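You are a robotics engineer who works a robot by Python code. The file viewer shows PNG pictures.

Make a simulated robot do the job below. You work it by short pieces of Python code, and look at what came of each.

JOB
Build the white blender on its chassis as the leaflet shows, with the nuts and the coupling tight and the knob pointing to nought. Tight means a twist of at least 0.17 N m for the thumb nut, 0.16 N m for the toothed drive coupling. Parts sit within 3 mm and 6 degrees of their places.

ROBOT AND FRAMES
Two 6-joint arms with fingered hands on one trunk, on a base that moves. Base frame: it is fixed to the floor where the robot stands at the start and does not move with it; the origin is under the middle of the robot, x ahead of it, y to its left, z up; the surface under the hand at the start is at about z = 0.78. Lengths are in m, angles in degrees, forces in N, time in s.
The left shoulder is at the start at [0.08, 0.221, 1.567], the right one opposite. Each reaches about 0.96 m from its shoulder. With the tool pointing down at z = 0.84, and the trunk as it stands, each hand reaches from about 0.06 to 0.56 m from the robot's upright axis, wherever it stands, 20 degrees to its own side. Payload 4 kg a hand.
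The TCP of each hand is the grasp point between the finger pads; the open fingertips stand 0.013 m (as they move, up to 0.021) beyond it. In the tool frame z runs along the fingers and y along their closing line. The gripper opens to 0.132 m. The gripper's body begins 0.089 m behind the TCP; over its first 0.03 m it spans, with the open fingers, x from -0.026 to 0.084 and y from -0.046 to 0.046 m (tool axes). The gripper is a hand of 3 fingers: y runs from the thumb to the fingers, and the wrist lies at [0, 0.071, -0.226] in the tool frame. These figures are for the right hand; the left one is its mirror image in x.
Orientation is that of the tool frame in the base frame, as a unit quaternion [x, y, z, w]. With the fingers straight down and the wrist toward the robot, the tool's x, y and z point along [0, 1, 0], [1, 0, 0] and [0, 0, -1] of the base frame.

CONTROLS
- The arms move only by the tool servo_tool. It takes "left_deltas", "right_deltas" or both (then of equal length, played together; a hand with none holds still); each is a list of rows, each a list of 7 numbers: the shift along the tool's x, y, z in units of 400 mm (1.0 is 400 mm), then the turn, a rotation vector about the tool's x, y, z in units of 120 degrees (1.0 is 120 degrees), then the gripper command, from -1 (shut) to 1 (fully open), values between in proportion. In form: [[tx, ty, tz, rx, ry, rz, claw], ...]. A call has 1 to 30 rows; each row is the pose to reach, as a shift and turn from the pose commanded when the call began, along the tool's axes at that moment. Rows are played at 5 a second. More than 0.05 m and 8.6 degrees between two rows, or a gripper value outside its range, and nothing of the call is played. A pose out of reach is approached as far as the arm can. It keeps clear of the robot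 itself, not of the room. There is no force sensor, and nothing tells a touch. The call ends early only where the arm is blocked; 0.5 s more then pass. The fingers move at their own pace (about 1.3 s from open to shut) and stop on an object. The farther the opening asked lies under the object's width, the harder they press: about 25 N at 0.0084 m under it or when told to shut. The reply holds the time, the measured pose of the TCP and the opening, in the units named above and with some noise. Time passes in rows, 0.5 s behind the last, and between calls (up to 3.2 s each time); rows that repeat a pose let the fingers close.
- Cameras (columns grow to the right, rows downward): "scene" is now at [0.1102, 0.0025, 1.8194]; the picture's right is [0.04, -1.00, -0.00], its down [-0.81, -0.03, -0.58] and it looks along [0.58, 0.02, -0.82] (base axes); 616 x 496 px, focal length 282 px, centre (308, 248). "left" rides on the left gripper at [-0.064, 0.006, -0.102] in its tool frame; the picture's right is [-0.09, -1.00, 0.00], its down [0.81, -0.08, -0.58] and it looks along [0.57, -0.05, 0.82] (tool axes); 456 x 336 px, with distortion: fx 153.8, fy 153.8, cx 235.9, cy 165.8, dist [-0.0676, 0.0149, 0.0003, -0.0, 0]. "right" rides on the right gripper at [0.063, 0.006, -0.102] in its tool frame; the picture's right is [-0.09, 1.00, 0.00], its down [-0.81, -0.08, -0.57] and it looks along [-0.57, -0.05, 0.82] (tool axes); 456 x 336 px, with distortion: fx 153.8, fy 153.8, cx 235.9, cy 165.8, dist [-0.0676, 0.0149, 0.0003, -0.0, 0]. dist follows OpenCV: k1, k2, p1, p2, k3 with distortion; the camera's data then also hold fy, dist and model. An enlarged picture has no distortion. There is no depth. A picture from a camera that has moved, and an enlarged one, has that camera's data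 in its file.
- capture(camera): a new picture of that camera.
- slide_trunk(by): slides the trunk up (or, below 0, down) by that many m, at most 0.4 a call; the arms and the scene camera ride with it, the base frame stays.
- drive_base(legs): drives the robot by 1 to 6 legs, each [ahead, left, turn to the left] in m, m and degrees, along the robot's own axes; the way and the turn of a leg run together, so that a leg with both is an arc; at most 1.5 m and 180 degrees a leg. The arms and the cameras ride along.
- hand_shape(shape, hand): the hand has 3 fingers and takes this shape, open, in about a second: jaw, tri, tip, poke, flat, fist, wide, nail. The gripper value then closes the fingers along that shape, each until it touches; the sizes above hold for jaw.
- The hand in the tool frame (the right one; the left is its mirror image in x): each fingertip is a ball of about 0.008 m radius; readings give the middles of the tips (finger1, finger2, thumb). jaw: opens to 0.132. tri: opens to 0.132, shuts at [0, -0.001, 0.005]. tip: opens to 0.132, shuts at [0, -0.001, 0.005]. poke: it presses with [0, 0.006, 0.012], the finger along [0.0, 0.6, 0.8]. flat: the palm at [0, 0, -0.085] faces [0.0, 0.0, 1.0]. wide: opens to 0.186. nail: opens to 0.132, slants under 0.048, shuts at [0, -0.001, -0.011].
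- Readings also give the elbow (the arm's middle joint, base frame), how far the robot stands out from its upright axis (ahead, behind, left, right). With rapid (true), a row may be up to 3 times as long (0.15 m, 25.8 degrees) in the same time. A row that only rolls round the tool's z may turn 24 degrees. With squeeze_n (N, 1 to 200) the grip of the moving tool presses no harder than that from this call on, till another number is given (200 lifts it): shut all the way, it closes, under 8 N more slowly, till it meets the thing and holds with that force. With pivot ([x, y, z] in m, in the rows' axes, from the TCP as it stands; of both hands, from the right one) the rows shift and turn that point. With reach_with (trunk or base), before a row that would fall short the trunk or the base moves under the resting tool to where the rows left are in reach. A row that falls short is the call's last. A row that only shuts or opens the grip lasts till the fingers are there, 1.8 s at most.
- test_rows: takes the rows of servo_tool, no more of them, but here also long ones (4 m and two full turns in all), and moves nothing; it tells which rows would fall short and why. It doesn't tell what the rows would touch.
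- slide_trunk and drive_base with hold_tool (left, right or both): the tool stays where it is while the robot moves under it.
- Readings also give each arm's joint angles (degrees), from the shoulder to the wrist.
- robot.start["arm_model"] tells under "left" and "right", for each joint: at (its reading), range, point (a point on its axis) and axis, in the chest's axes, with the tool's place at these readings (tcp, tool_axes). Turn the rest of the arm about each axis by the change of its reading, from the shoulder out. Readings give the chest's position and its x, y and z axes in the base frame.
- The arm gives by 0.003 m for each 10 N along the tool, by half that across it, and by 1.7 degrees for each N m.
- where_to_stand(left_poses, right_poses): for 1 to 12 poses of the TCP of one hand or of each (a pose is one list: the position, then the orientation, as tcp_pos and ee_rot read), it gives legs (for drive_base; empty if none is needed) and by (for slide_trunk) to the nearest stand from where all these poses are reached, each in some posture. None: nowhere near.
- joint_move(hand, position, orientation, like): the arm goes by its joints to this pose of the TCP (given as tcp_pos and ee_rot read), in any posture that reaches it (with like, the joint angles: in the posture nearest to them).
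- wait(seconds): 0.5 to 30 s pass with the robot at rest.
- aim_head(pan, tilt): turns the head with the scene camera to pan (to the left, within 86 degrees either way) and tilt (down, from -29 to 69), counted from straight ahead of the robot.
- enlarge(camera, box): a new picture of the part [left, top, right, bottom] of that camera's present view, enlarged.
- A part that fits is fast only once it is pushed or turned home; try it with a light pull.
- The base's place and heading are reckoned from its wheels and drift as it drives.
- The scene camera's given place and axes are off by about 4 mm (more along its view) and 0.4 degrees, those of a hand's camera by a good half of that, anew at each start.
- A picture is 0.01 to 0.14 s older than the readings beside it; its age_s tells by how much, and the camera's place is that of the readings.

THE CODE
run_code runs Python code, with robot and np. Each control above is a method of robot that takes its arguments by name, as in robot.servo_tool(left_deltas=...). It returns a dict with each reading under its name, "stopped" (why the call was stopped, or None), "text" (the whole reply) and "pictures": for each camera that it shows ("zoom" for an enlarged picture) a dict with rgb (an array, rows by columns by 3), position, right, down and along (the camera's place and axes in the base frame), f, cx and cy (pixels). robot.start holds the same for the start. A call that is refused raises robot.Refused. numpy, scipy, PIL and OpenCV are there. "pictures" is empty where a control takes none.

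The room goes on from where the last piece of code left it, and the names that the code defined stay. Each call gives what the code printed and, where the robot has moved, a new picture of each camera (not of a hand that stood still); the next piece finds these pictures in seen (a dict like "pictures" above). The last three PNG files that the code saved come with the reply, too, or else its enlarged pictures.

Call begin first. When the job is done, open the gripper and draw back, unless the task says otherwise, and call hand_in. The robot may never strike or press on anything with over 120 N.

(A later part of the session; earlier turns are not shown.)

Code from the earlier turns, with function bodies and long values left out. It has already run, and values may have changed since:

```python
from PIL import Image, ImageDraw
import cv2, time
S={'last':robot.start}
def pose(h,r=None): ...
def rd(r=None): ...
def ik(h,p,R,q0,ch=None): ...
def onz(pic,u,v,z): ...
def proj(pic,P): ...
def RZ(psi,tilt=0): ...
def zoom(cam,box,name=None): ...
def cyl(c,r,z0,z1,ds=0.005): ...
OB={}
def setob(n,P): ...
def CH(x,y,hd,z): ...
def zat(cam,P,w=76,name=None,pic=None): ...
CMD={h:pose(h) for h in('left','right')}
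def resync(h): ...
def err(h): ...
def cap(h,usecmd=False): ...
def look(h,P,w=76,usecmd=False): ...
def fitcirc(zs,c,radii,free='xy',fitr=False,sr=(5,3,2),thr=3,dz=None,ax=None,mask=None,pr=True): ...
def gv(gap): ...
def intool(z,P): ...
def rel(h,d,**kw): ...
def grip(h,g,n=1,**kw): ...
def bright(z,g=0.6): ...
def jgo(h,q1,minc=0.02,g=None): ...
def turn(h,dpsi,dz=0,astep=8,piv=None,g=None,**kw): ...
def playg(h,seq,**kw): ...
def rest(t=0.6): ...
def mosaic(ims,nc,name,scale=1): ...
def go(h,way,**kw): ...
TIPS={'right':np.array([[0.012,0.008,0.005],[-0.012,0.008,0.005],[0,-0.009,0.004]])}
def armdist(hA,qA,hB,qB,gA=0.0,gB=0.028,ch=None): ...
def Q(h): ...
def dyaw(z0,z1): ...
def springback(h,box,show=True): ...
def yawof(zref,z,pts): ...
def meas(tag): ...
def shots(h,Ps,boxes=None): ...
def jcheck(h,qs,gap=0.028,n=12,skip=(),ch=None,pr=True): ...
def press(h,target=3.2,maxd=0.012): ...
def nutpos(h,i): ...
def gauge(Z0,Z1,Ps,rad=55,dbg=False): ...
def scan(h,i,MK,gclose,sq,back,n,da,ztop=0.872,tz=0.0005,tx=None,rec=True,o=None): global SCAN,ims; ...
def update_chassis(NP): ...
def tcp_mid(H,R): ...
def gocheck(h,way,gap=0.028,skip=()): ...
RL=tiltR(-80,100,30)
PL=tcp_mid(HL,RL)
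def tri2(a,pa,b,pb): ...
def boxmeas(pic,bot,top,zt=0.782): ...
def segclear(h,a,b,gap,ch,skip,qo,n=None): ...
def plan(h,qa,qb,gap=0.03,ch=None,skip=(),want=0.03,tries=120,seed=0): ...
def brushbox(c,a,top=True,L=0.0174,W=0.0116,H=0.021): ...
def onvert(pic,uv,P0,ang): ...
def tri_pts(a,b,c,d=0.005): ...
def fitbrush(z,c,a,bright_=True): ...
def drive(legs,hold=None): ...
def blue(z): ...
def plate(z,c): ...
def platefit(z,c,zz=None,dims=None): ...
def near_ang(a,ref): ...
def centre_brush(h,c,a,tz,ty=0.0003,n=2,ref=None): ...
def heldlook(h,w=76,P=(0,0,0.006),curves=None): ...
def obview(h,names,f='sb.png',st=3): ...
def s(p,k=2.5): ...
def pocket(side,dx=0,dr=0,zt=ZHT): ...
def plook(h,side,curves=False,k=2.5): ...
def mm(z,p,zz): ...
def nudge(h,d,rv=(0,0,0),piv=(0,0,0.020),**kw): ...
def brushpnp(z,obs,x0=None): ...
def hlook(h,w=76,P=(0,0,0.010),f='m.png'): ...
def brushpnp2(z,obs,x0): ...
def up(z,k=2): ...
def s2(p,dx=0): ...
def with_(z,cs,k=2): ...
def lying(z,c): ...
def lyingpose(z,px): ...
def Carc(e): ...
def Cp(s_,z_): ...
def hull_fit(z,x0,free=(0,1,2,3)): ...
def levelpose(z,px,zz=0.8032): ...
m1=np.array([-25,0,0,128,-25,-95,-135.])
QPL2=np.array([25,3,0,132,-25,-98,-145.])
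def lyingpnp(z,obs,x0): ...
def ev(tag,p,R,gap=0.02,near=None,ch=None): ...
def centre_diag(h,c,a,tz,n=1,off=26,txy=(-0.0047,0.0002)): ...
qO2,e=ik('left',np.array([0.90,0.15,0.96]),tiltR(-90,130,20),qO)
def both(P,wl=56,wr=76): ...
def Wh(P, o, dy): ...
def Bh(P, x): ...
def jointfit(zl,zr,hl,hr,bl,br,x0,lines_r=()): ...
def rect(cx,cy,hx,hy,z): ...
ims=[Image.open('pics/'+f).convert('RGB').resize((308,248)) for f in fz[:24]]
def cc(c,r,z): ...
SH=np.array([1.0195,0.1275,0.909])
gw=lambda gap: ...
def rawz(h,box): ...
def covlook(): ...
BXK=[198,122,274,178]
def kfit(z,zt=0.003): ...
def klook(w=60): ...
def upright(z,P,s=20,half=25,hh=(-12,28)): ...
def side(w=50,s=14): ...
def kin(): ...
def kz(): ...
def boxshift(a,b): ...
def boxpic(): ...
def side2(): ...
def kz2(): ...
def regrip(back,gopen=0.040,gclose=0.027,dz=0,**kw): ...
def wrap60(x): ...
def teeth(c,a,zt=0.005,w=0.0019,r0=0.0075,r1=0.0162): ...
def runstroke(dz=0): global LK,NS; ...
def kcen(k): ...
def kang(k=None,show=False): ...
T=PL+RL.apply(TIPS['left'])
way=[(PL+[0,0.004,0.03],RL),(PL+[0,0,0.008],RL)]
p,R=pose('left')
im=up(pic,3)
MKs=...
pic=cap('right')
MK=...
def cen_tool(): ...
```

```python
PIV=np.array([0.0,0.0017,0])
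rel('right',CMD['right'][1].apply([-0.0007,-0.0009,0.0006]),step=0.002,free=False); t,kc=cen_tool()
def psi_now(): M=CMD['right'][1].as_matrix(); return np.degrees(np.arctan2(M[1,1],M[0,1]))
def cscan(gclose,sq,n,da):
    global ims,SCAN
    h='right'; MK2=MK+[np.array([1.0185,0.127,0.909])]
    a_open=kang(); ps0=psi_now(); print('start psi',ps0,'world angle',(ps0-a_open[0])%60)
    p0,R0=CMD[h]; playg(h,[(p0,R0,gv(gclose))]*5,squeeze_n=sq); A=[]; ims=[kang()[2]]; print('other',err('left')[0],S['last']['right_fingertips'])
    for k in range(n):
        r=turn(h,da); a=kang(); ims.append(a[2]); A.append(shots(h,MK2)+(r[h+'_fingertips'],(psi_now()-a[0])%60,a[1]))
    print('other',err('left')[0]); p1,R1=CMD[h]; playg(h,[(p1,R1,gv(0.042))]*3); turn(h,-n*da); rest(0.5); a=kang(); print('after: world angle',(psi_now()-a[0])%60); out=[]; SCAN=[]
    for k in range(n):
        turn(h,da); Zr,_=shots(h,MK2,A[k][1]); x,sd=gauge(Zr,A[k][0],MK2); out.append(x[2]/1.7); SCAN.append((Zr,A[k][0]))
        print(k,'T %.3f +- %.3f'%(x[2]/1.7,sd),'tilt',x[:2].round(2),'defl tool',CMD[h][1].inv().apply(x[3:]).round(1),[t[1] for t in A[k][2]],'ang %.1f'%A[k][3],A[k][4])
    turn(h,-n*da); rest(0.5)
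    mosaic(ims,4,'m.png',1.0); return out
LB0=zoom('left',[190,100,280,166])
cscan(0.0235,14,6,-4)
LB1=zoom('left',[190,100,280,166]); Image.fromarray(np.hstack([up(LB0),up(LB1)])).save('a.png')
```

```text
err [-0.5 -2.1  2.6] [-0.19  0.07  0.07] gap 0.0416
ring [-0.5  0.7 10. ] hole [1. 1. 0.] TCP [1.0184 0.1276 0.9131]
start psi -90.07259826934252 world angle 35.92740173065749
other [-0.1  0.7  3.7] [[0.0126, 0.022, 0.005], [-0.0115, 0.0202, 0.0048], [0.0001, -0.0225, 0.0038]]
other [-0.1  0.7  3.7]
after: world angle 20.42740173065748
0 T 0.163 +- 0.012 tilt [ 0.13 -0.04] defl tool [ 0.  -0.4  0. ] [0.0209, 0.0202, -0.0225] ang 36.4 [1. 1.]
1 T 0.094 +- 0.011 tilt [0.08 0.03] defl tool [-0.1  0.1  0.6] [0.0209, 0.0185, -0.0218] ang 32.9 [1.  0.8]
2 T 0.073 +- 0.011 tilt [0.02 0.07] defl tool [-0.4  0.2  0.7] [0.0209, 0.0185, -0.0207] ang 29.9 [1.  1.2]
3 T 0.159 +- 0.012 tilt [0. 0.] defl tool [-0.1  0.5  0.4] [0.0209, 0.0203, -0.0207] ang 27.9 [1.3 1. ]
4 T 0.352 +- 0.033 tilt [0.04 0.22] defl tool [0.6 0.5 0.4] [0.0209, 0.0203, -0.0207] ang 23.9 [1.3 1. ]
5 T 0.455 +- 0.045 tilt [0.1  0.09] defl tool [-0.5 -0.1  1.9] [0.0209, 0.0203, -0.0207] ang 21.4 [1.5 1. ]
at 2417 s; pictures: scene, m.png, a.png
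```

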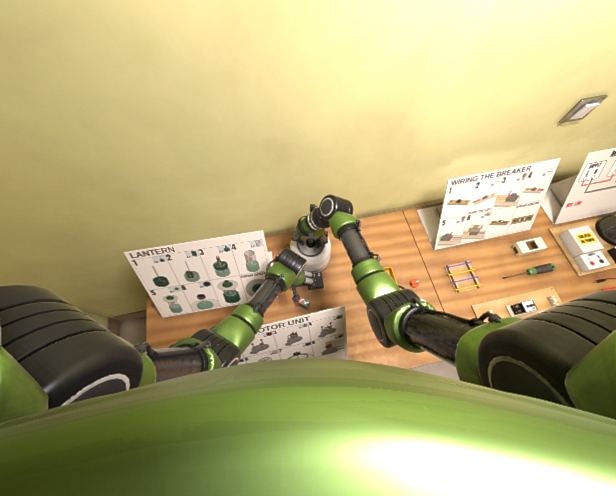

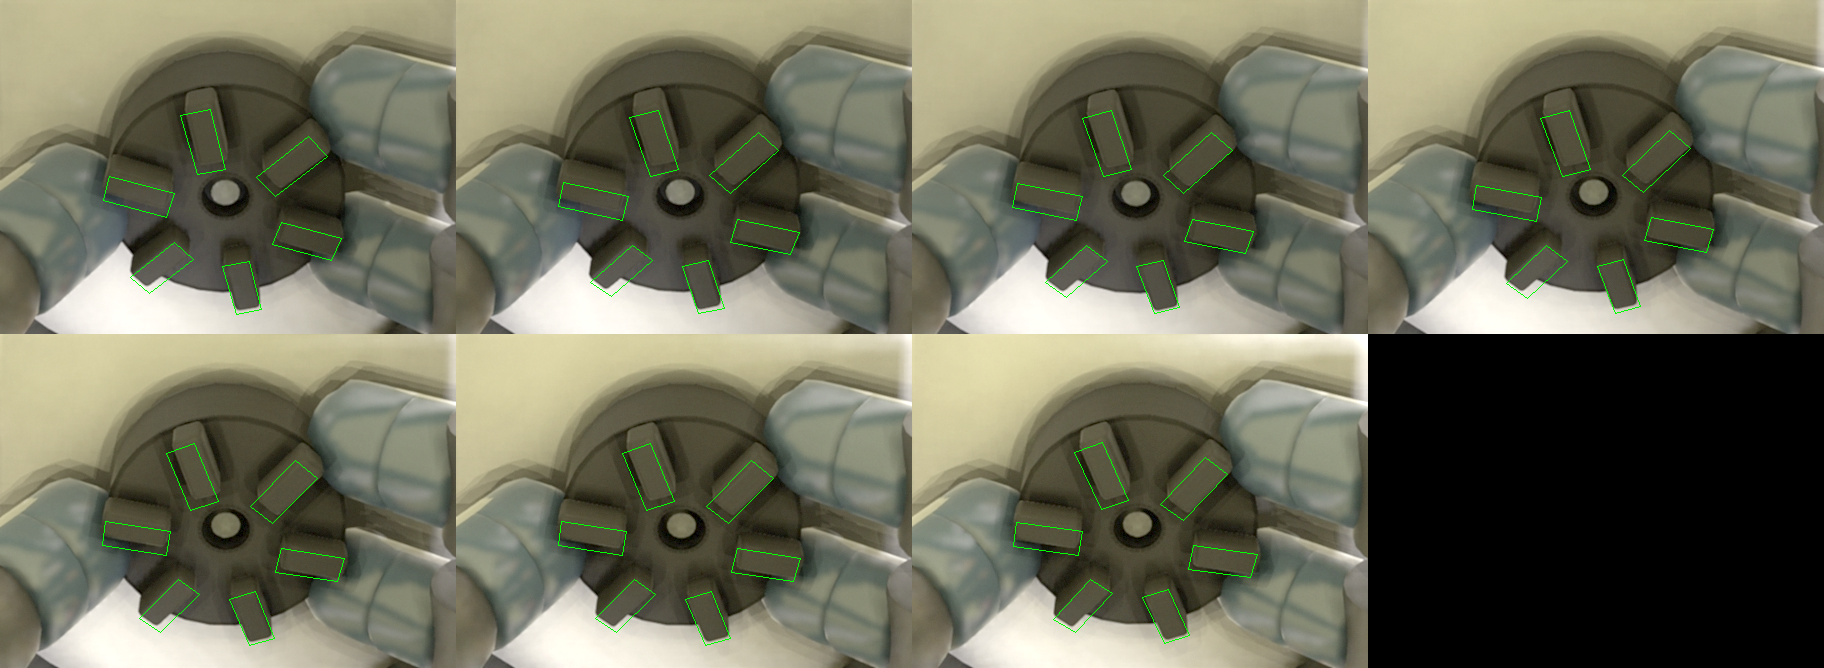

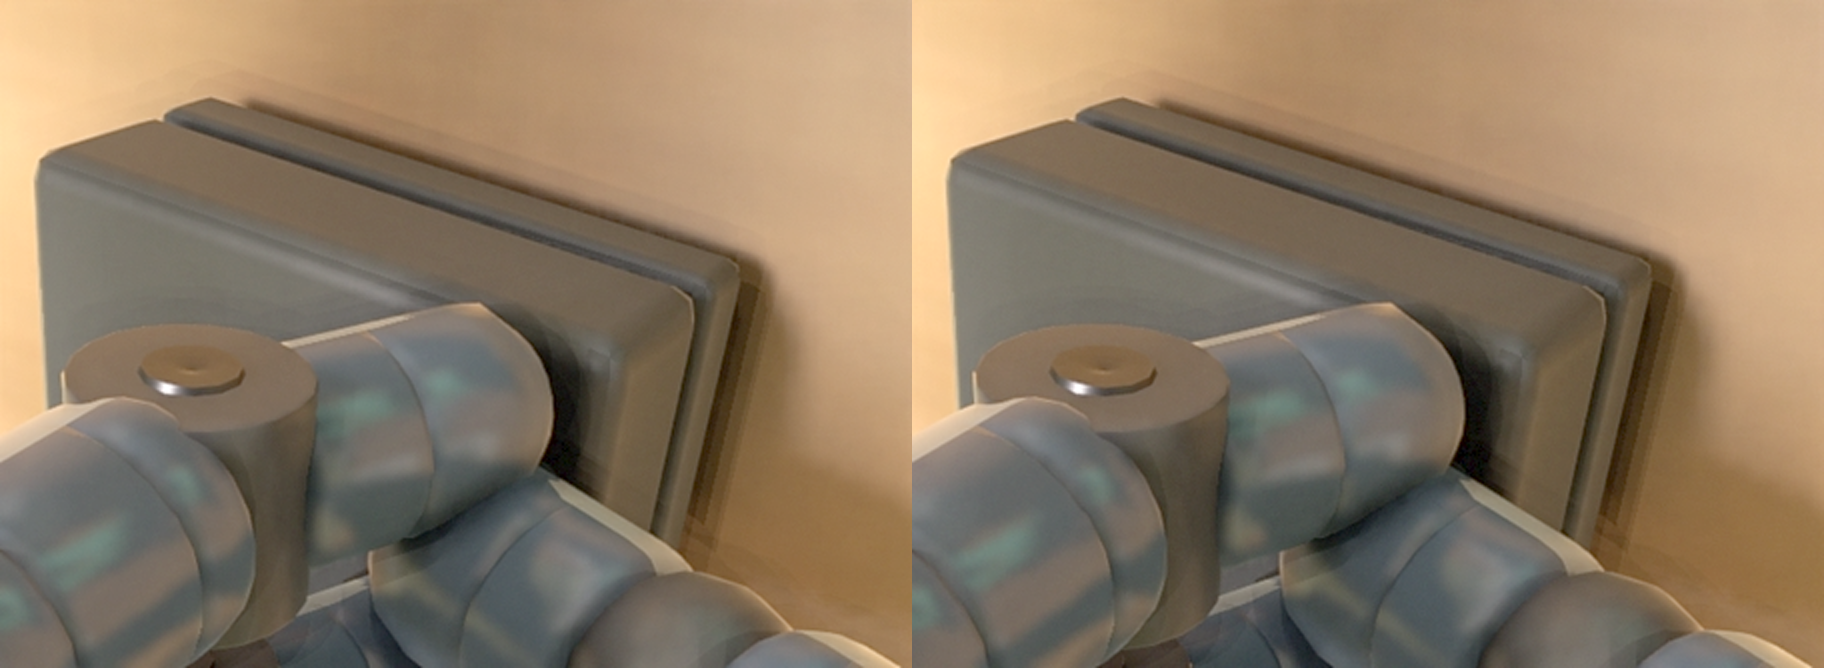

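```python
MK2=MK+[np.array([1.0185,0.127,0.909])]
rows=[]
for k in (0,2,3,4,5):
    print('step',k); x,sd=gauge(SCAN[k][0],SCAN[k][1],MK2,dbg=True); print(x.round(2))
    row=[]
    for z0,z1,P in zip(*SCAN[k],MK2):
        a,b=[cv2.cvtColor(bright(z)['rgb'].astype('uint8'),cv2.COLOR_RGB2GRAY) for z in (z0,z1)]; im=np.dstack([a,b,b]).copy(); u,v=proj(z0,np.array([P]))[0]; cv2.circle(im,(int(u),int(v)),55,(0,255,0),1); row.append(cv2.resize(im,(266,195)))
    rows.append(np.hstack(row))
Image.fromarray(np.vstack(rows)).save('a.png')
```

```text
step 0
[1.034 0.284 0.783] [ 1.89 -3.04] [0.55 1.  ] 0.01
[ 0.962 -0.178  0.807] [1.05 6.64] [0.24 1.  ] 0.02
[ 0.869 -0.197  0.807] [-0.11  5.64] [0.28 1.  ] 0.01
[1.012 0.364 0.783] [ 1.23 -3.93] [0.19 1.  ] 0.02
[0.804 0.045 0.783] [-2.36  0.91] [0.65 1.  ] 0.85
[ 0.965 -0.171  0.783] [1.32 6.02] [0.18 1.  ] 0.01
[1.018 0.127 0.909] [1.16 1.12] [0.92 1.  ] 0.4
[ 0.13 -0.04  0.28  0.04  0.41 -0.04]
step 2
[1.034 0.284 0.783] [-3.49 -1.88] [0.6 1. ] 0.01
[ 0.869 -0.197  0.807] [0.84 1.83] [0.26 1.  ] 0.01
[1.012 0.364 0.783] [-3.84 -1.82] [0.21 1.  ] 0.01
[0.804 0.045 0.783] [-34.28  10.31] [0.37 1.  ] 0.37
[ 0.965 -0.171  0.783] [2.86 0.87] [0.17 1.  ] 0.01
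[1.018 0.127 0.909] [-3.23  1.92] [0.93 1.  ] 0.36
[ 0.02  0.07  0.12 -0.44 -0.15 -0.75]
step 3
[1.034 0.284 0.783] [-4.01 -1.75] [0.63 1.  ] 0.01
[1.012 0.364 0.783] [-5.01 -1.95] [0.24 1.  ] 0.02
[0.804 0.045 0.783] [ 3.78 -7.49] [0.1 1. ] 1.03
[ 0.965 -0.171  0.783] [-3.45  6.79] [0.16 1.  ] 0.01
[1.018 0.127 0.909] [-2.95  3.64] [0.94 1.  ] 0.27
[ 0.    0.    0.27 -0.24 -0.47 -0.45]
step 4
[1.034 0.284 0.783] [-5.77 -3.72] [0.64 1.  ] 0.02
[1.012 0.364 0.783] [-7.7  -4.38] [0.25 1.  ] 0.02
[0.804 0.045 0.783] [-34.66  -4.61] [0.36 1.  ] 0.32
[ 0.965 -0.171  0.783] [-7.27 16.84] [0. 1.] 0.01
[1.018 0.127 0.909] [-3.13  5.53] [0.92 1.  ] 0.14
[ 0.04  0.22  0.6   0.38 -0.68 -0.41]
step 5
[1.034 0.284 0.783] [-7.47 -5.61] [0.63 1.  ] 0.02
[1.012 0.364 0.783] [-10.26  -5.05] [0.24 1.  ] 0.14
[0.804 0.045 0.783] [-35.51  -4.34] [0.5 1. ] 0.29
[1.018 0.127 0.909] [0.76 3.71] [0.93 1.  ] 0.08
[ 0.1   0.09  0.77 -0.44  0.32 -1.91]
at 2417 s; pictures: a.png
```

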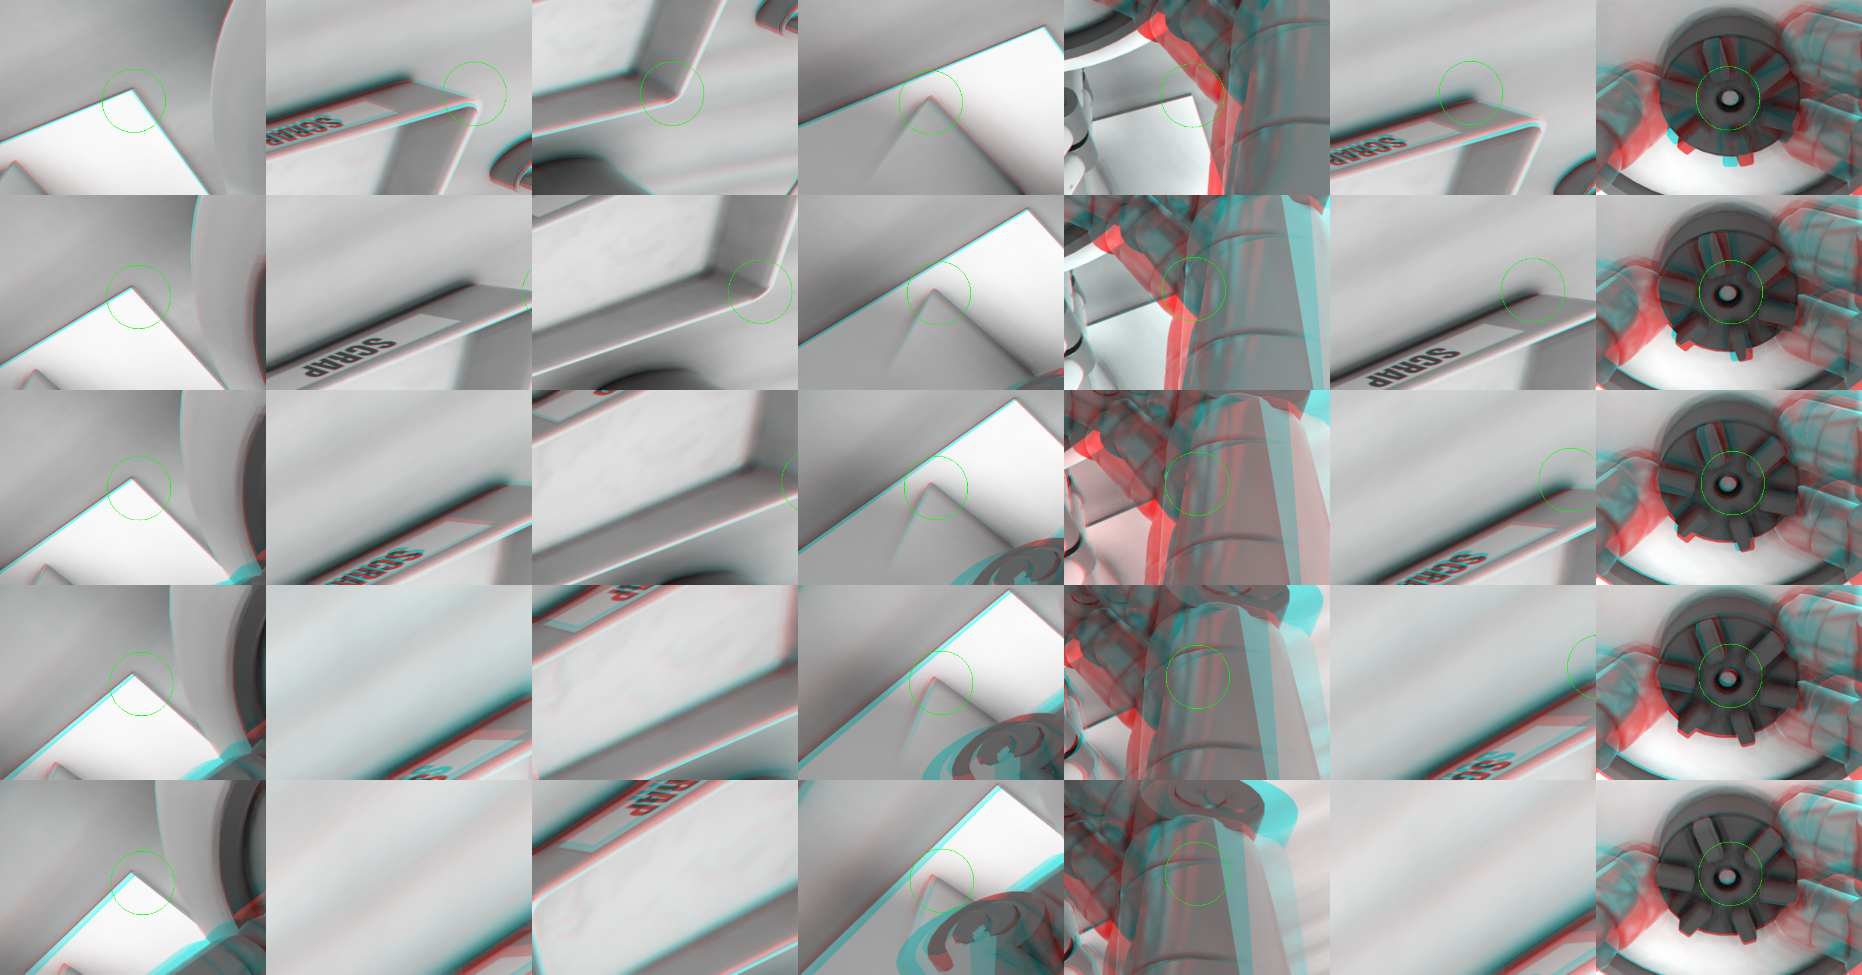

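```python
for k,extra in ((3,[(1,(170,120))]),(4,[(2,(75,28)),(1,(235,170))]),(5,[(2,(110,22)),(2,(25,130))])):
    Z0,Z1=SCAN[k]; idx=[0,3,6]; A0=[Z0[i] for i in idx]; A1=[Z1[i] for i in idx]; Ps=[MK2[i] for i in idx]
    for i,(u,v) in extra:
        A0.append(Z0[i]); A1.append(Z1[i]); Ps.append(onz(Z0[i],u*456/266,v*456/266,0.797))
    x,sd=gauge(A0,A1,Ps,dbg=True); print(k,'T %.3f +- %.3f'%(x[2]/1.7,sd),x.round(2))
```

```text
[1.034 0.284 0.783] [-4.01 -1.75] [0.63 1.  ] 0.01
[1.012 0.364 0.783] [-5.01 -1.95] [0.24 1.  ] 0.02
[1.018 0.127 0.909] [-2.95  3.64] [0.94 1.  ] 0.27
[ 0.969 -0.133  0.797] [-3.32  6.37] [0. 1.] 0.01
3 T 0.163 +- 0.033 [ 0.    0.    0.28 -0.21 -0.47 -0.44]
[1.034 0.284 0.783] [-5.77 -3.72] [0.64 1.  ] 0.02
[1.012 0.364 0.783] [-7.7  -4.38] [0.25 1.  ] 0.02
[1.018 0.127 0.909] [-3.13  5.53] [0.92 1.  ] 0.14
[ 0.94  -0.099  0.797] [-7.35 12.4 ] [0. 1.] 0.03
[ 0.948 -0.152  0.797] [-9.72 17.25] [0. 1.] 0.05
4 T 0.371 +- 0.031 [ 0.03  0.18  0.63  0.41 -0.7  -0.35]
[1.034 0.284 0.783] [-7.47 -5.61] [0.63 1.  ] 0.02
[1.012 0.364 0.783] [-10.26  -5.05] [0.24 1.  ] 0.14
[1.018 0.127 0.909] [0.76 3.71] [0.93 1.  ] 0.08
[ 0.948 -0.103  0.797] [-2.96 14.08] [0.12 1.  ] 0.04
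[ 0.917 -0.074  0.797] [-4.36 12.1 ] [0. 1.] 0.06
5 T 0.459 +- 0.009 [ 0.    0.21  0.78 -0.02  0.1  -1.09]
at 2417 s; pictures: none, as the robot has not moved
```

```python
turn('right',10); rest(0.5); turn('right',-3)
MK=[MK[0],MK[1],MK[2],MK[3],MK[5]]
cscan(0.0245,11,5,-3)
LB2=zoom('left',[190,100,280,166]); print(boxshift(*[cv2.cvtColor(z['rgb'].astype('uint8'),cv2.COLOR_RGB2GRAY).astype('float32')[:150] for z in (LB0,LB2)]))
```

```text
start psi -83.07259826934254 world angle 20.427401730657465
other [0.  0.5 3.7] [[0.0123, 0.022, 0.0045], [-0.0124, 0.0197, 0.0054], [0.0002, -0.0214, 0.0032]]
other [0.  0.5 3.7]
after: world angle 20.927401730657465
0 T 0.086 +- 0.005 tilt [-0.25 -0.25] defl tool [0.3 0.5 0.3] [0.0205, 0.0197, -0.0214] ang 20.9 [1.8 1.5]
1 T 0.095 +- 0.005 tilt [ 0.12 -0.14] defl tool [0.  0.2 0.9] [0.0205, 0.0197, -0.0214] ang 20.4 [1.5 1.8]
2 T 0.083 +- 0.005 tilt [ 0.07 -0.05] defl tool [0.5 0.1 0.1] [0.0205, 0.0197, -0.0214] ang 20.4 [1.3 1.8]
3 T 0.119 +- 0.005 tilt [ 0.11 -0.09] defl tool [0.9 0.5 0. ] [0.0205, 0.0197, -0.0214] ang 19.9 [1.  1.5]
4 T 0.251 +- 0.005 tilt [0.17 0.38] defl tool [ 0.7 -0.  -0.5] [0.0205, 0.0197, -0.0214] ang 19.9 [0.8 1.5]
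[-0.1  0.1]
at 2433 s; pictures: scene, right, m.png
```

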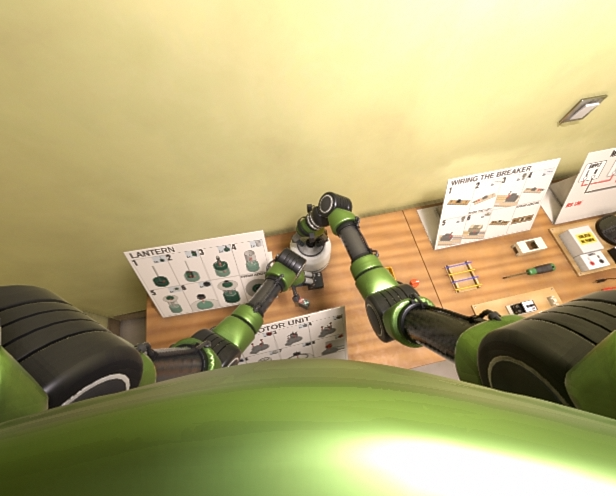

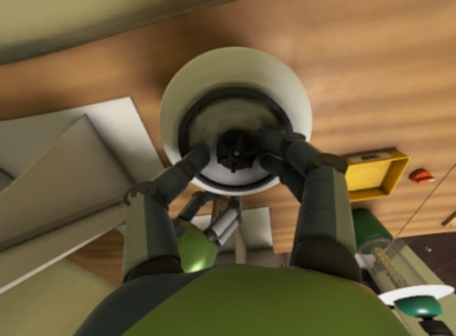

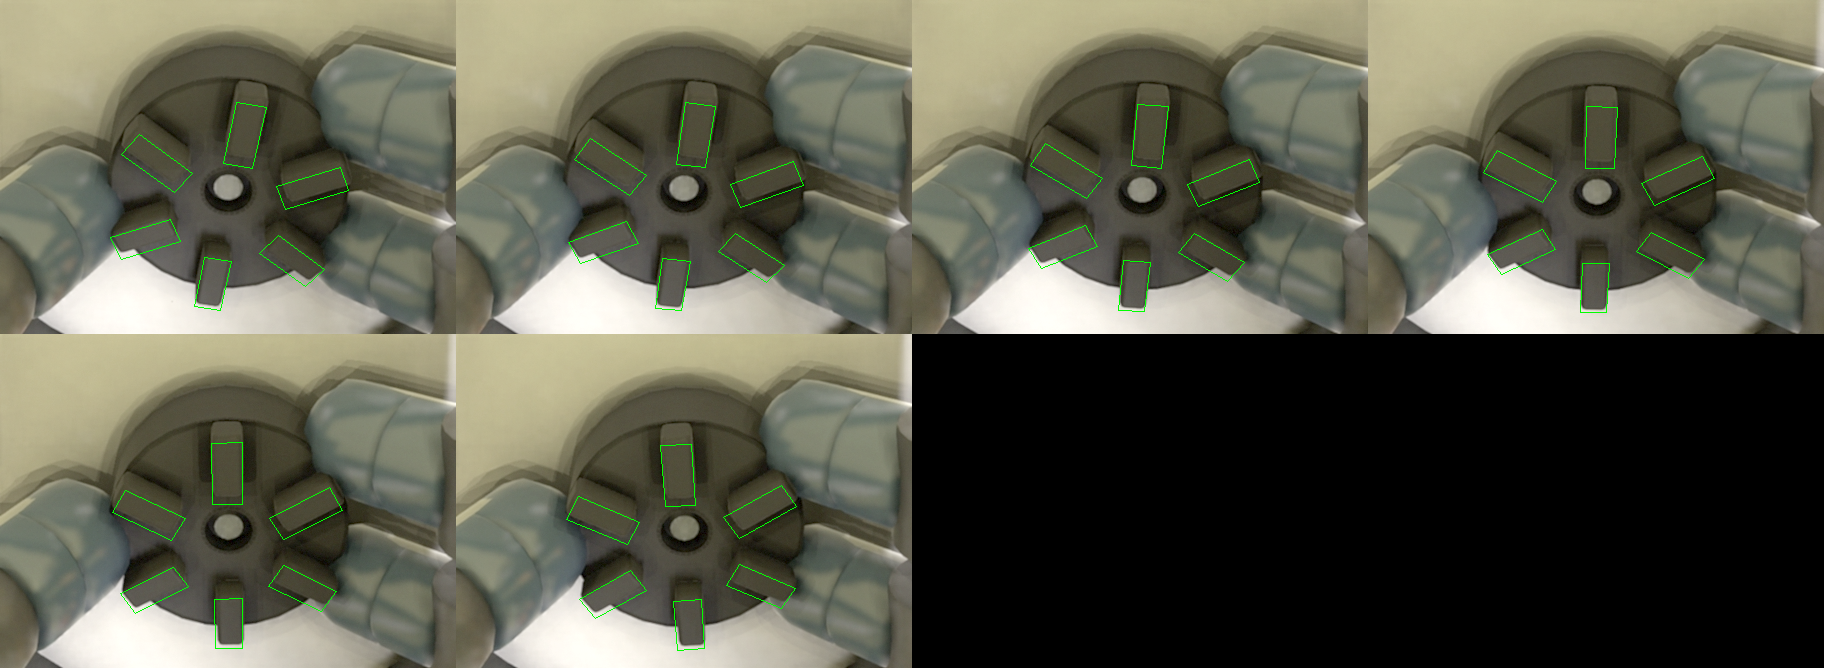

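```python
MK2=MK+[np.array([1.0185,0.127,0.909])]; h='right'
PS=[]
for rep in range(3):
    A=[]
    for k in range(5):
        turn(h,-3); A.append(shots(h,MK2,None if rep==0 else PS[0][k][1]))
    turn(h,15); rest(0.5); PS.append(A)
for a,b in ((0,1),(1,2),(0,2)):
    print([ '%.3f'%(gauge(PS[a][k][0],PS[b][k][0],MK2)[0][2]/1.7) for k in range(5)])
print('loaded against each empty pass')
for a in range(3): print(['%.3f'%(gauge(PS[a][k][0],[fix for fix in SCAN[k][1]],MK2)[0][2]/1.7) if np.allclose([z['cx'] for z in PS[a][k][0]],[z['cx'] for z in SCAN[k][1]]) and np.allclose(PS[a][k][0][0]['along'],SCAN[k][1][0]['along'],atol=0.003) else '-' for k in range(5)])
```

```text
['0.003', '0.020', '-0.004', '-0.014', '-0.014']
['-0.031', '-0.004', '0.013', '-0.030', '-0.043']
['-0.029', '0.016', '0.009', '-0.044', '-0.056']
loaded against each empty pass
['-', '-', '-', '-', '-']
['-', '-', '-', '-', '-']
['-', '-', '-', '-', '-']
at 2447 s; pictures: scene, 4481_zoom.png, 4482_zoom.png, 4483_zoom.png
```

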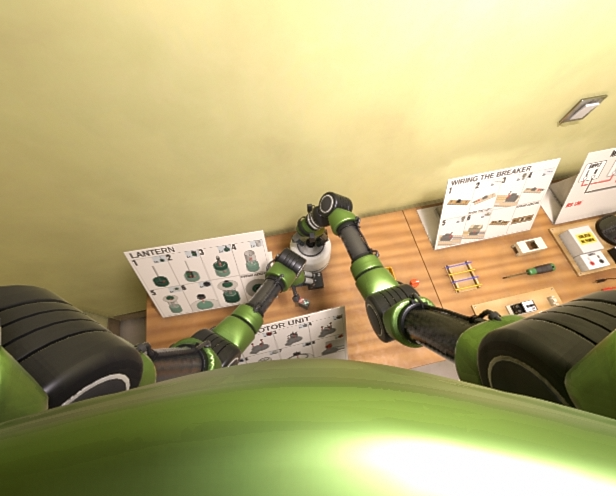

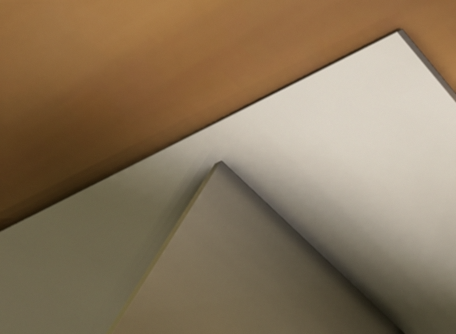

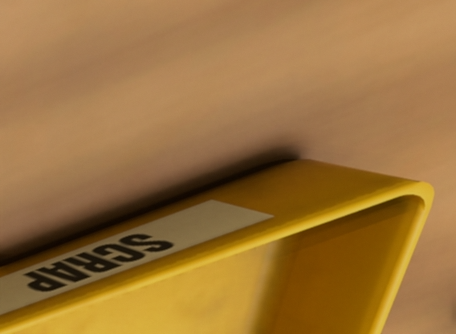

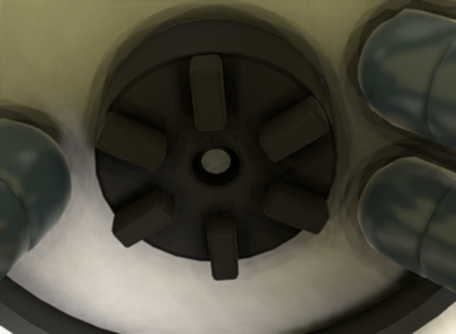

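```python
t,kc=cen_tool()
n=9; da=-2.0; REF=[]
for k in range(n):
    turn(h,da); REF.append(shots(h,MK2))
turn(h,-n*da); rest(0.5)
a0=(psi_now()-kang()[0])%60; print('world angle',a0)
p0,R0=CMD[h]; playg(h,[(p0,R0,gv(0.0225))]*5,squeeze_n=18); print(S['last']['right_fingertips']); ims=[]; hi=0
for k in range(n):
    r=turn(h,da); a=kang(); ims.append(a[2]); Zl,_=shots(h,MK2,REF[k][1]); x,sd=gauge(REF[k][0],Zl,MK2); T=x[2]/1.7
    print(k,'T %.3f +- %.3f'%(T,sd),'tilt',x[:2].round(2),'defl',CMD[h][1].inv().apply(x[3:]).round(1),'ang %.1f'%((psi_now()-a[0])%60),a[1])
    hi+=T>0.26
    if T>0.34 or hi>=2: break
p1,R1=CMD[h]; playg(h,[(p1,R1,gv(0.042))]*3); rest(0.8)
Zl,_=shots(h,MK2,REF[k][1]); x,sd=gauge(REF[k][0],Zl,MK2); print('released T %.3f'%(x[2]/1.7),'angle',(psi_now()-kang()[0])%60,'left',err('left')[0])
mosaic(ims,4,'m.png',1.0)
```

```text
ring [-0.6  1.6  9.5] hole [0.8 2.  0. ] TCP [1.0183 0.1282 0.9107]
world angle 20.927401730657465
[[0.0119, 0.0206, 0.0055], [-0.0117, 0.0211, 0.0046], [0.0001, -0.0214, 0.0038]]
0 T 0.188 +- 0.005 tilt [0.03 0.07] defl [ 0.9 -1.1  0.1] ang 20.9 [0.3 1.8]
1 T 0.033 +- 0.005 tilt [0.17 0.01] defl [ 0.9 -1.  -0.4] ang 20.4 [0.  1.8]
2 T -0.031 +- 0.005 tilt [0.2 0. ] defl [ 1.3 -0.9  0.2] ang 20.9 [0.3 1.8]
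3 T 0.178 +- 0.005 tilt [0.12 0.04] defl [ 0.7 -0.8  0.2] ang 19.9 [0.  1.8]
4 T 0.085 +- 0.005 tilt [0.13 0.03] defl [ 0.5 -0.7 -0.2] ang 19.9 [0. 2.]
5 T 0.055 +- 0.005 tilt [ 0.16 -0.04] defl [ 1.2 -0.6  0.2] ang 19.9 [-0.2  2. ]
6 T 0.101 +- 0.005 tilt [-0.15  0.  ] defl [ 0.9 -0.5  0. ] ang 19.9 [-0.5  2.3]
7 T 0.247 +- 0.005 tilt [-0.16 -0.13] defl [ 1.2 -0.3  0.2] ang 18.4 [-0.5  2. ]
8 T 0.202 +- 0.005 tilt [-0.1  -0.21] defl [ 0.7 -0.4  0.3] ang 17.9 [-0.7  2.3]
released T -0.081 angle 18.427401730657465 left [0.2 0.4 3.6]
at 2464 s; pictures: scene, right, m.png
```

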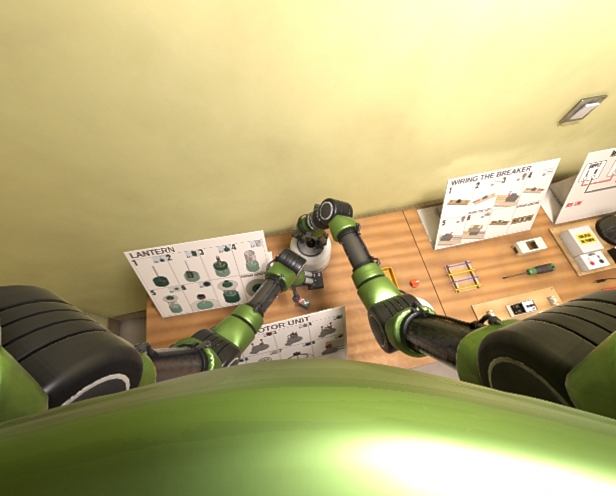

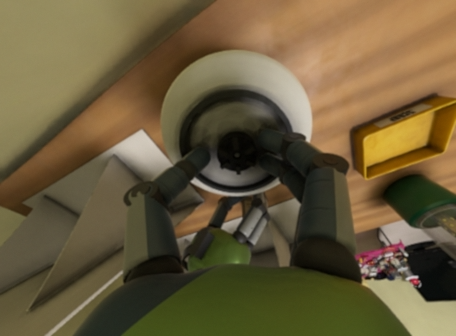

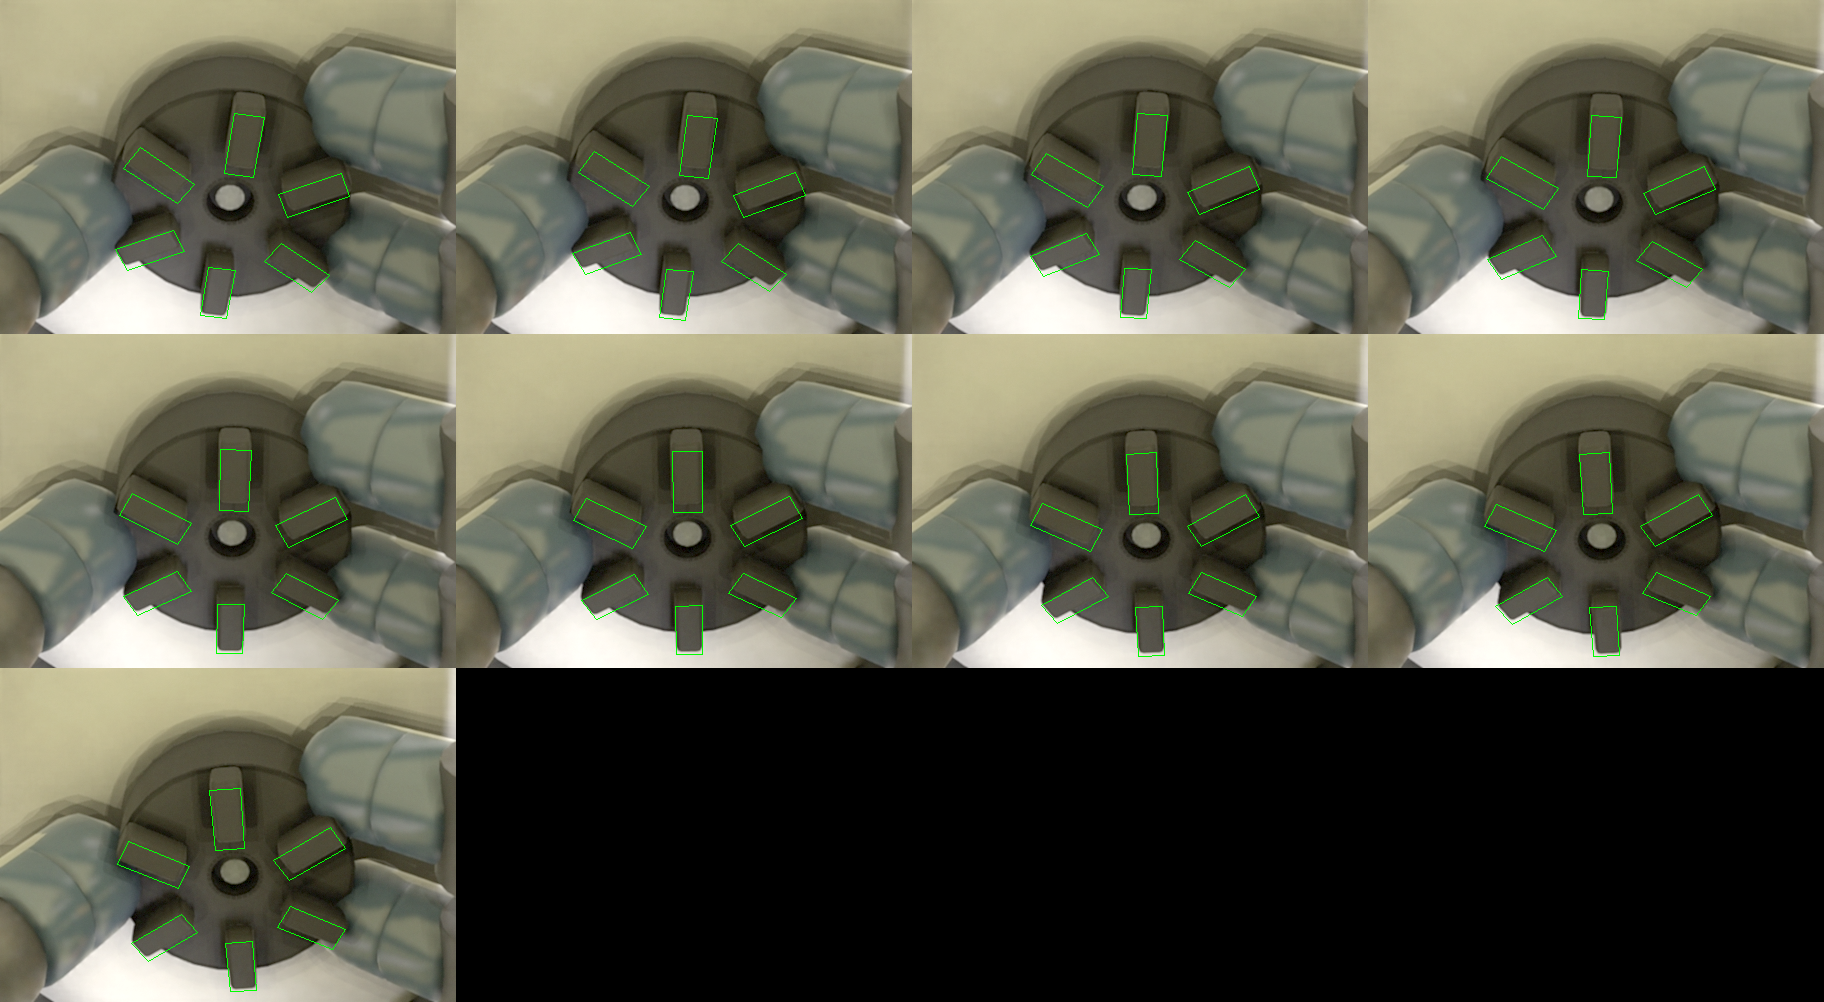

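```python
turn(h,26); rest(0.5); turn(h,-3); print(psi_now()); t,kc=cen_tool()
n=9; da=-3.0; REF=[]
for k in range(n):
    turn(h,da); REF.append(shots(h,MK2))
turn(h,-n*da+3); rest(0.5); turn(h,-3)
a0=(psi_now()-kang()[0])%60; print('world angle',a0)
p0,R0=CMD[h]; playg(h,[(p0,R0,gv(0.021))]*5,squeeze_n=25); print(S['last']['right_fingertips']); ims=[]
for k in range(n):
    r=turn(h,da); a=kang(); ims.append(a[2]); Zl,_=shots(h,MK2,REF[k][1]); x,sd=gauge(REF[k][0],Zl,MK2); T=x[2]/1.7; an=(psi_now()-a[0])%60
    print(k,'T %.3f +- %.3f'%(T,sd),'tilt',x[:2].round(2),'defl',CMD[h][1].inv().apply(x[3:]).round(1),'ang %.1f'%an,a[1])
    if wrap60(a0-an)>=8 or T>0.45: break
p1,R1=CMD[h]; playg(h,[(p1,R1,gv(0.042))]*3); rest(0.8)
Zl,_=shots(h,MK2,REF[k][1]); x,sd=gauge(REF[k][0],Zl,MK2); print('released T %.3f'%(x[2]/1.7),'angle',(psi_now()-kang()[0])%60,'left',err('left')[0])
LB2=zoom('left',[190,100,280,166]); print(boxshift(*[cv2.cvtColor(z['rgb'].astype('uint8'),cv2.COLOR_RGB2GRAY).astype('float32')[:150] for z in (LB0,LB2)]))
mosaic(ims,4,'m.png',1.0)
```

```text
-78.07259826934252
ring [-0.7  1.5  9.9] hole [0.8 2.  0. ] TCP [1.0185 0.1282 0.9114]
world angle 18.92740173065748
[[0.0124, 0.0211, 0.0037], [-0.012, 0.0198, 0.0035], [-0.0001, -0.0199, 0.0026]]
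0 T 0.330 +- 0.005 tilt [-0.08  0.  ] defl [-0.3  0.   0.6] ang 19.4 [0.3 2.3]
1 T 0.250 +- 0.005 tilt [-0.22  0.01] defl [-0.1 -0.3  0.2] ang 18.4 [0.3 2. ]
2 T 0.329 +- 0.005 tilt [ 0.18 -0.03] defl [ 0.4 -0.5  0. ] ang 17.4 [0. 2.]
3 T 0.298 +- 0.005 tilt [ 0.05 -0.06] defl [ 0.2 -1.2  0.4] ang 13.4 [0. 2.]
4 T 0.347 +- 0.011 tilt [-0.05 -0.06] defl [-0.6 -0.5  0.7] ang 10.4 [0.3 2. ]
released T -0.004 angle 11.427401730657465 left [0.3 0.4 3.6]
[-0.1 -1. ]
at 2482 s; pictures: scene, right, m.png
```

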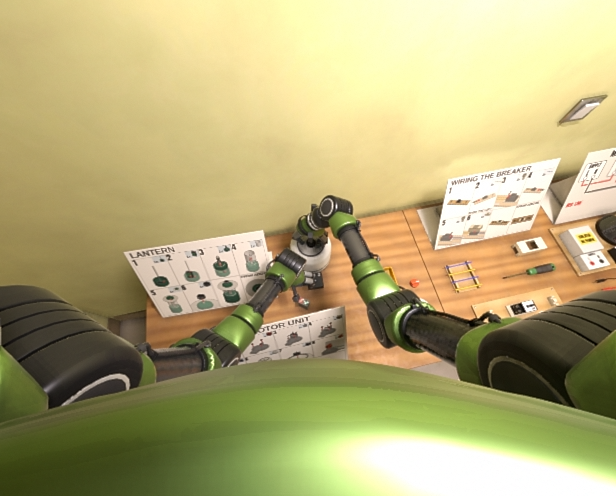

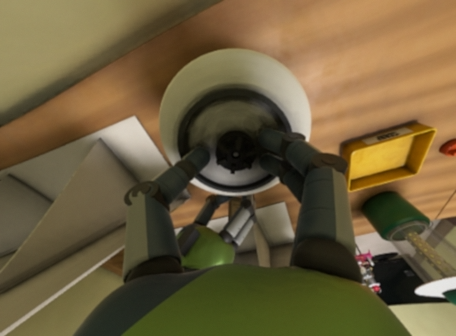

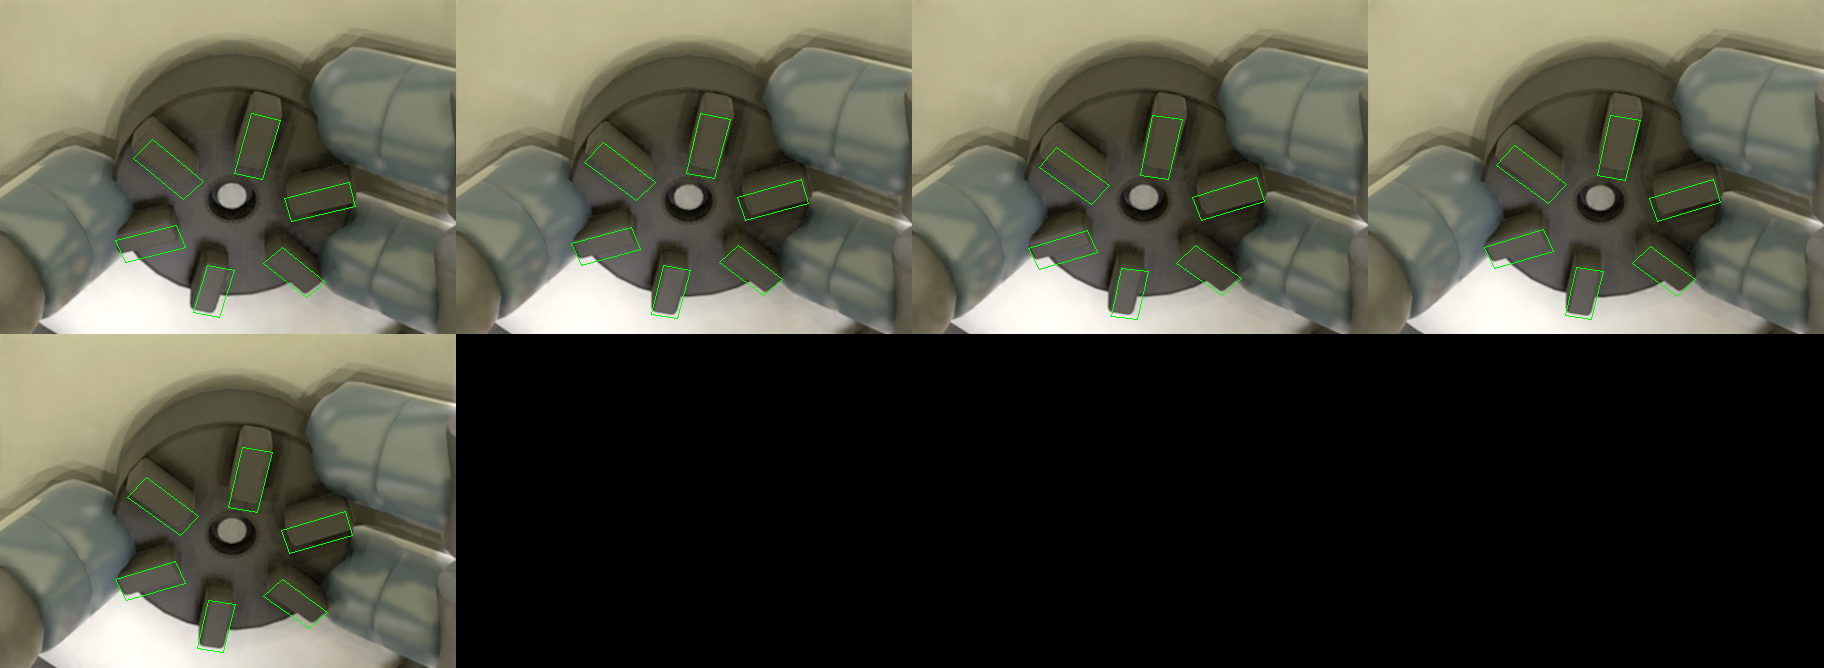

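```python
resync('right'); rel('right',[0,0,0.05],step=0.01)
rel('left',[0,0.002,0.012],step=0.004,free=False); resync('left')
go('left',[(np.array([0.885,0.15,0.875]),None)],step=0.012,skip=('swbox','chassis'),g=gv(0.05))
setob('coupling',cyl(SH[:2],0.017,0.898,0.915,0.003))
for n_ in ('nuts','holders','motorplate','brushes','shaft'): OB.pop(n_,None)
ALL=['leafB','lantern','box','tray','cover','coupling','struts','leafL','wall','leafW']
SW=np.array([0.906,0.109,0.8195])
for psi in (-81.6,98.4):
    for zz_ in (0.825,0.86,0.93): ev('place %d %.3f'%(psi,zz_),[0.906,0.109,zz_],RZ(psi),0.042,near=np.array([-10,10,0,60,0,-70,-60 if psi>0 else 90]))
for cz in (1.58,1.54,1.50):
    ch=CH(0.5095,0.1324,0,cz)
    for psi in (-163,17): ev('pick %d chest %.2f'%(psi,cz),[0.904,-0.266,0.795],RZ(psi),0.042,ch=ch,near=np.array([20,10,0,60,0,-70,-20 if psi>0 else 100]))
zat('scene',[0.96,0.12,0.85],w=103)
```

```text
err [ 0.5  1.3 -0.4] [0. 0. 0.] gap 0.0408
err [-0.4 -0.7 -0.5] [-0.05 -0.18  0.1 ] gap 0.0003
check ((0.023, 'cover', 'hand4'), 0.0, 3, array([-28.,  -7.,   0.,  87.,  -8., -86., -51.]))
err [-0.5 -0.4 -0.6] [ 0.  0. -0.] gap 0.0495
place -81 0.825 [-21.   2.   0.  68.  43. -67.  85.] 0.0 {'leafB': (29, 'fore'), 'cover': (9, 'hand16'), 'coupling': (14, 'hand16')}
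place -81 0.860 [-21.  -1.   0.  77.  42. -71.  90.] 0.0 {'leafB': (43, 'fore'), 'cover': (18, 'hand1'), 'coupling': (39, 'hand16')}
place -81 0.930 [-21.  -4.   0.  92.  40. -81.  98.] 0.0 {'cover': (40, 'hand1')}
place 98 0.825 [-41.  11.   0.  56. -33. -91. -51.] 0.0 {'leafB': (28, 'fore'), 'box': (36, 'hand7'), 'cover': (17, 'hand11')}
place 98 0.860 [-41.   8.   0.  66. -33. -97. -55.] 0.0 {'leafB': (39, 'fore'), 'cover': (17, 'hand2')}
place 98 0.930 [ -41.    5.    0.   82.  -35. -108.  -63.] 0.0 {'cover': (40, 'hand2')}
pick -163 chest 1.58 [ 38.  -1.   0.  65.  45. -48.  98.] 0.0 {'lantern': (34, 'hand19')}
pick 17 chest 1.58 [ 22.  17.   0.  40. -24. -91. -32.] 0.0 {'tray': (35, 'hand4')}
pick -163 chest 1.54 [ 38.  -5.   0.  76.  41. -54. 105.] 0.0 {'lantern': (27, 'fore')}
pick 17 chest 1.54 [  22.   12.    0.   57.  -24. -101.  -37.] 0.0 {'tray': (35, 'hand4')}
pick -163 chest 1.50 [ 38.  -7.   0.  86.  38. -60. 111.] 0.0 {'lantern': (16, 'fore')}
pick 17 chest 1.50 [  22.    9.    0.   68.  -25. -108.  -40.] 0.0 {'lantern': (37, 'fore'), 'tray': (35, 'hand4')}
at 2489 s; pictures: scene, right, left, 4790_zoom.png
```

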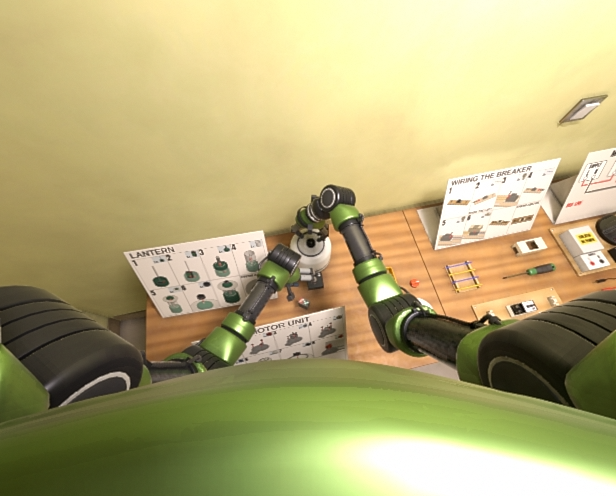

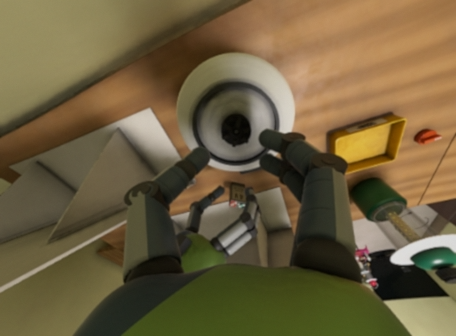

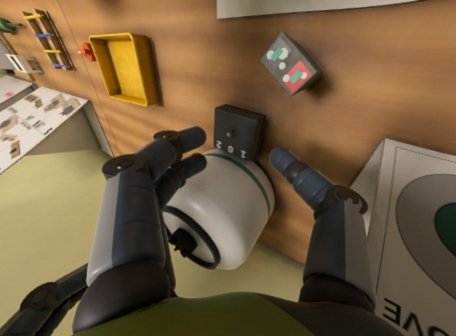

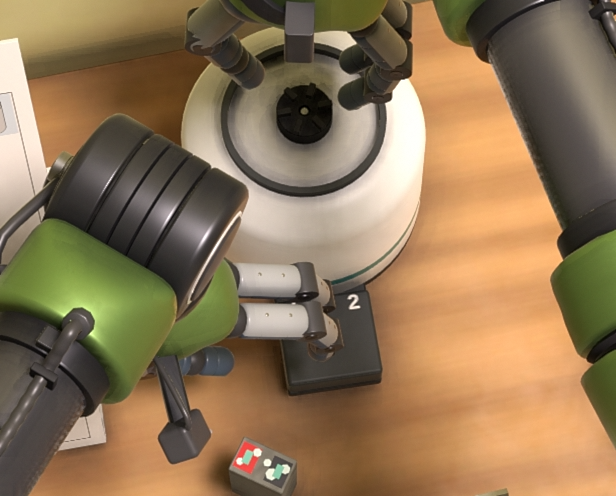

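```python
zsw=look('left',SW,w=30); zb=look('left',[0.915,0.11,0.81],w=76)
Image.fromarray(np.hstack([up(zsw),up(zb)])).save('a.png')
go('right',[(np.array([1.0,-0.05,0.96]),RZ(-90))],skip=())
print(qO2,m1,QPL2,Q('left'))
for q in (qO2,m1,QPL2):
    jgo('left',np.array(q,float))
rd()
```

```text
check ((0.033, 'coupling', 'hand0'), 0.0, 4, array([  5.,   5.,   0.,  88.,  40., -95.,  88.]))
err [-2.1 -0.9 -1.3] [ 0.23 -0.34 -0.11] gap 0.0408
[ -38.9183   -6.348     0.      100.3347  -26.7853 -100.4447  -49.9893] [ -25.    0.    0.  128.  -25.  -95. -135.] [  25.    3.    0.  132.  -25.  -98. -145.] [-28.1  -6.5   0.   86.4  -8.  -85.7 -50.9]
check ((0.039, 'cover', 'hand1'), 0.0, 6, array([ -39.,   -6.,    0.,  100.,  -27., -100.,  -50.]))
check ((0.068, 'leafL', 'hand6'), 0.0, 9, array([ -25.,   -0.,    0.,  128.,  -25.,  -95., -135.]))
check ((0.052, 'wall', 'hand6'), 0.0, 6, array([  25.,    3.,    0.,  132.,  -25.,  -98., -145.]))
left [0.9343, 0.5619, 1.2006] [0.982, -0.177, 0.058, -0.01] gap 0.0496 jaw J [25.7, 2.9, 0.0, 132.0, -24.2, -97.6, -145.1]
right [0.9994, -0.0497, 0.9605] [1.0, -0.001, 0.003, -0.002] gap 0.0408 jaw J [5.0, 4.4, 0.0, 88.0, 40.3, -94.6, 87.7]
t 2499.9 stopped None base [0.5095, 0.1324, 0.0] chest [0.5103, 0.1351, 1.5803] trunk [-0.833, 0.007]
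at 2500 s; pictures: scene, right, left, a.png
```

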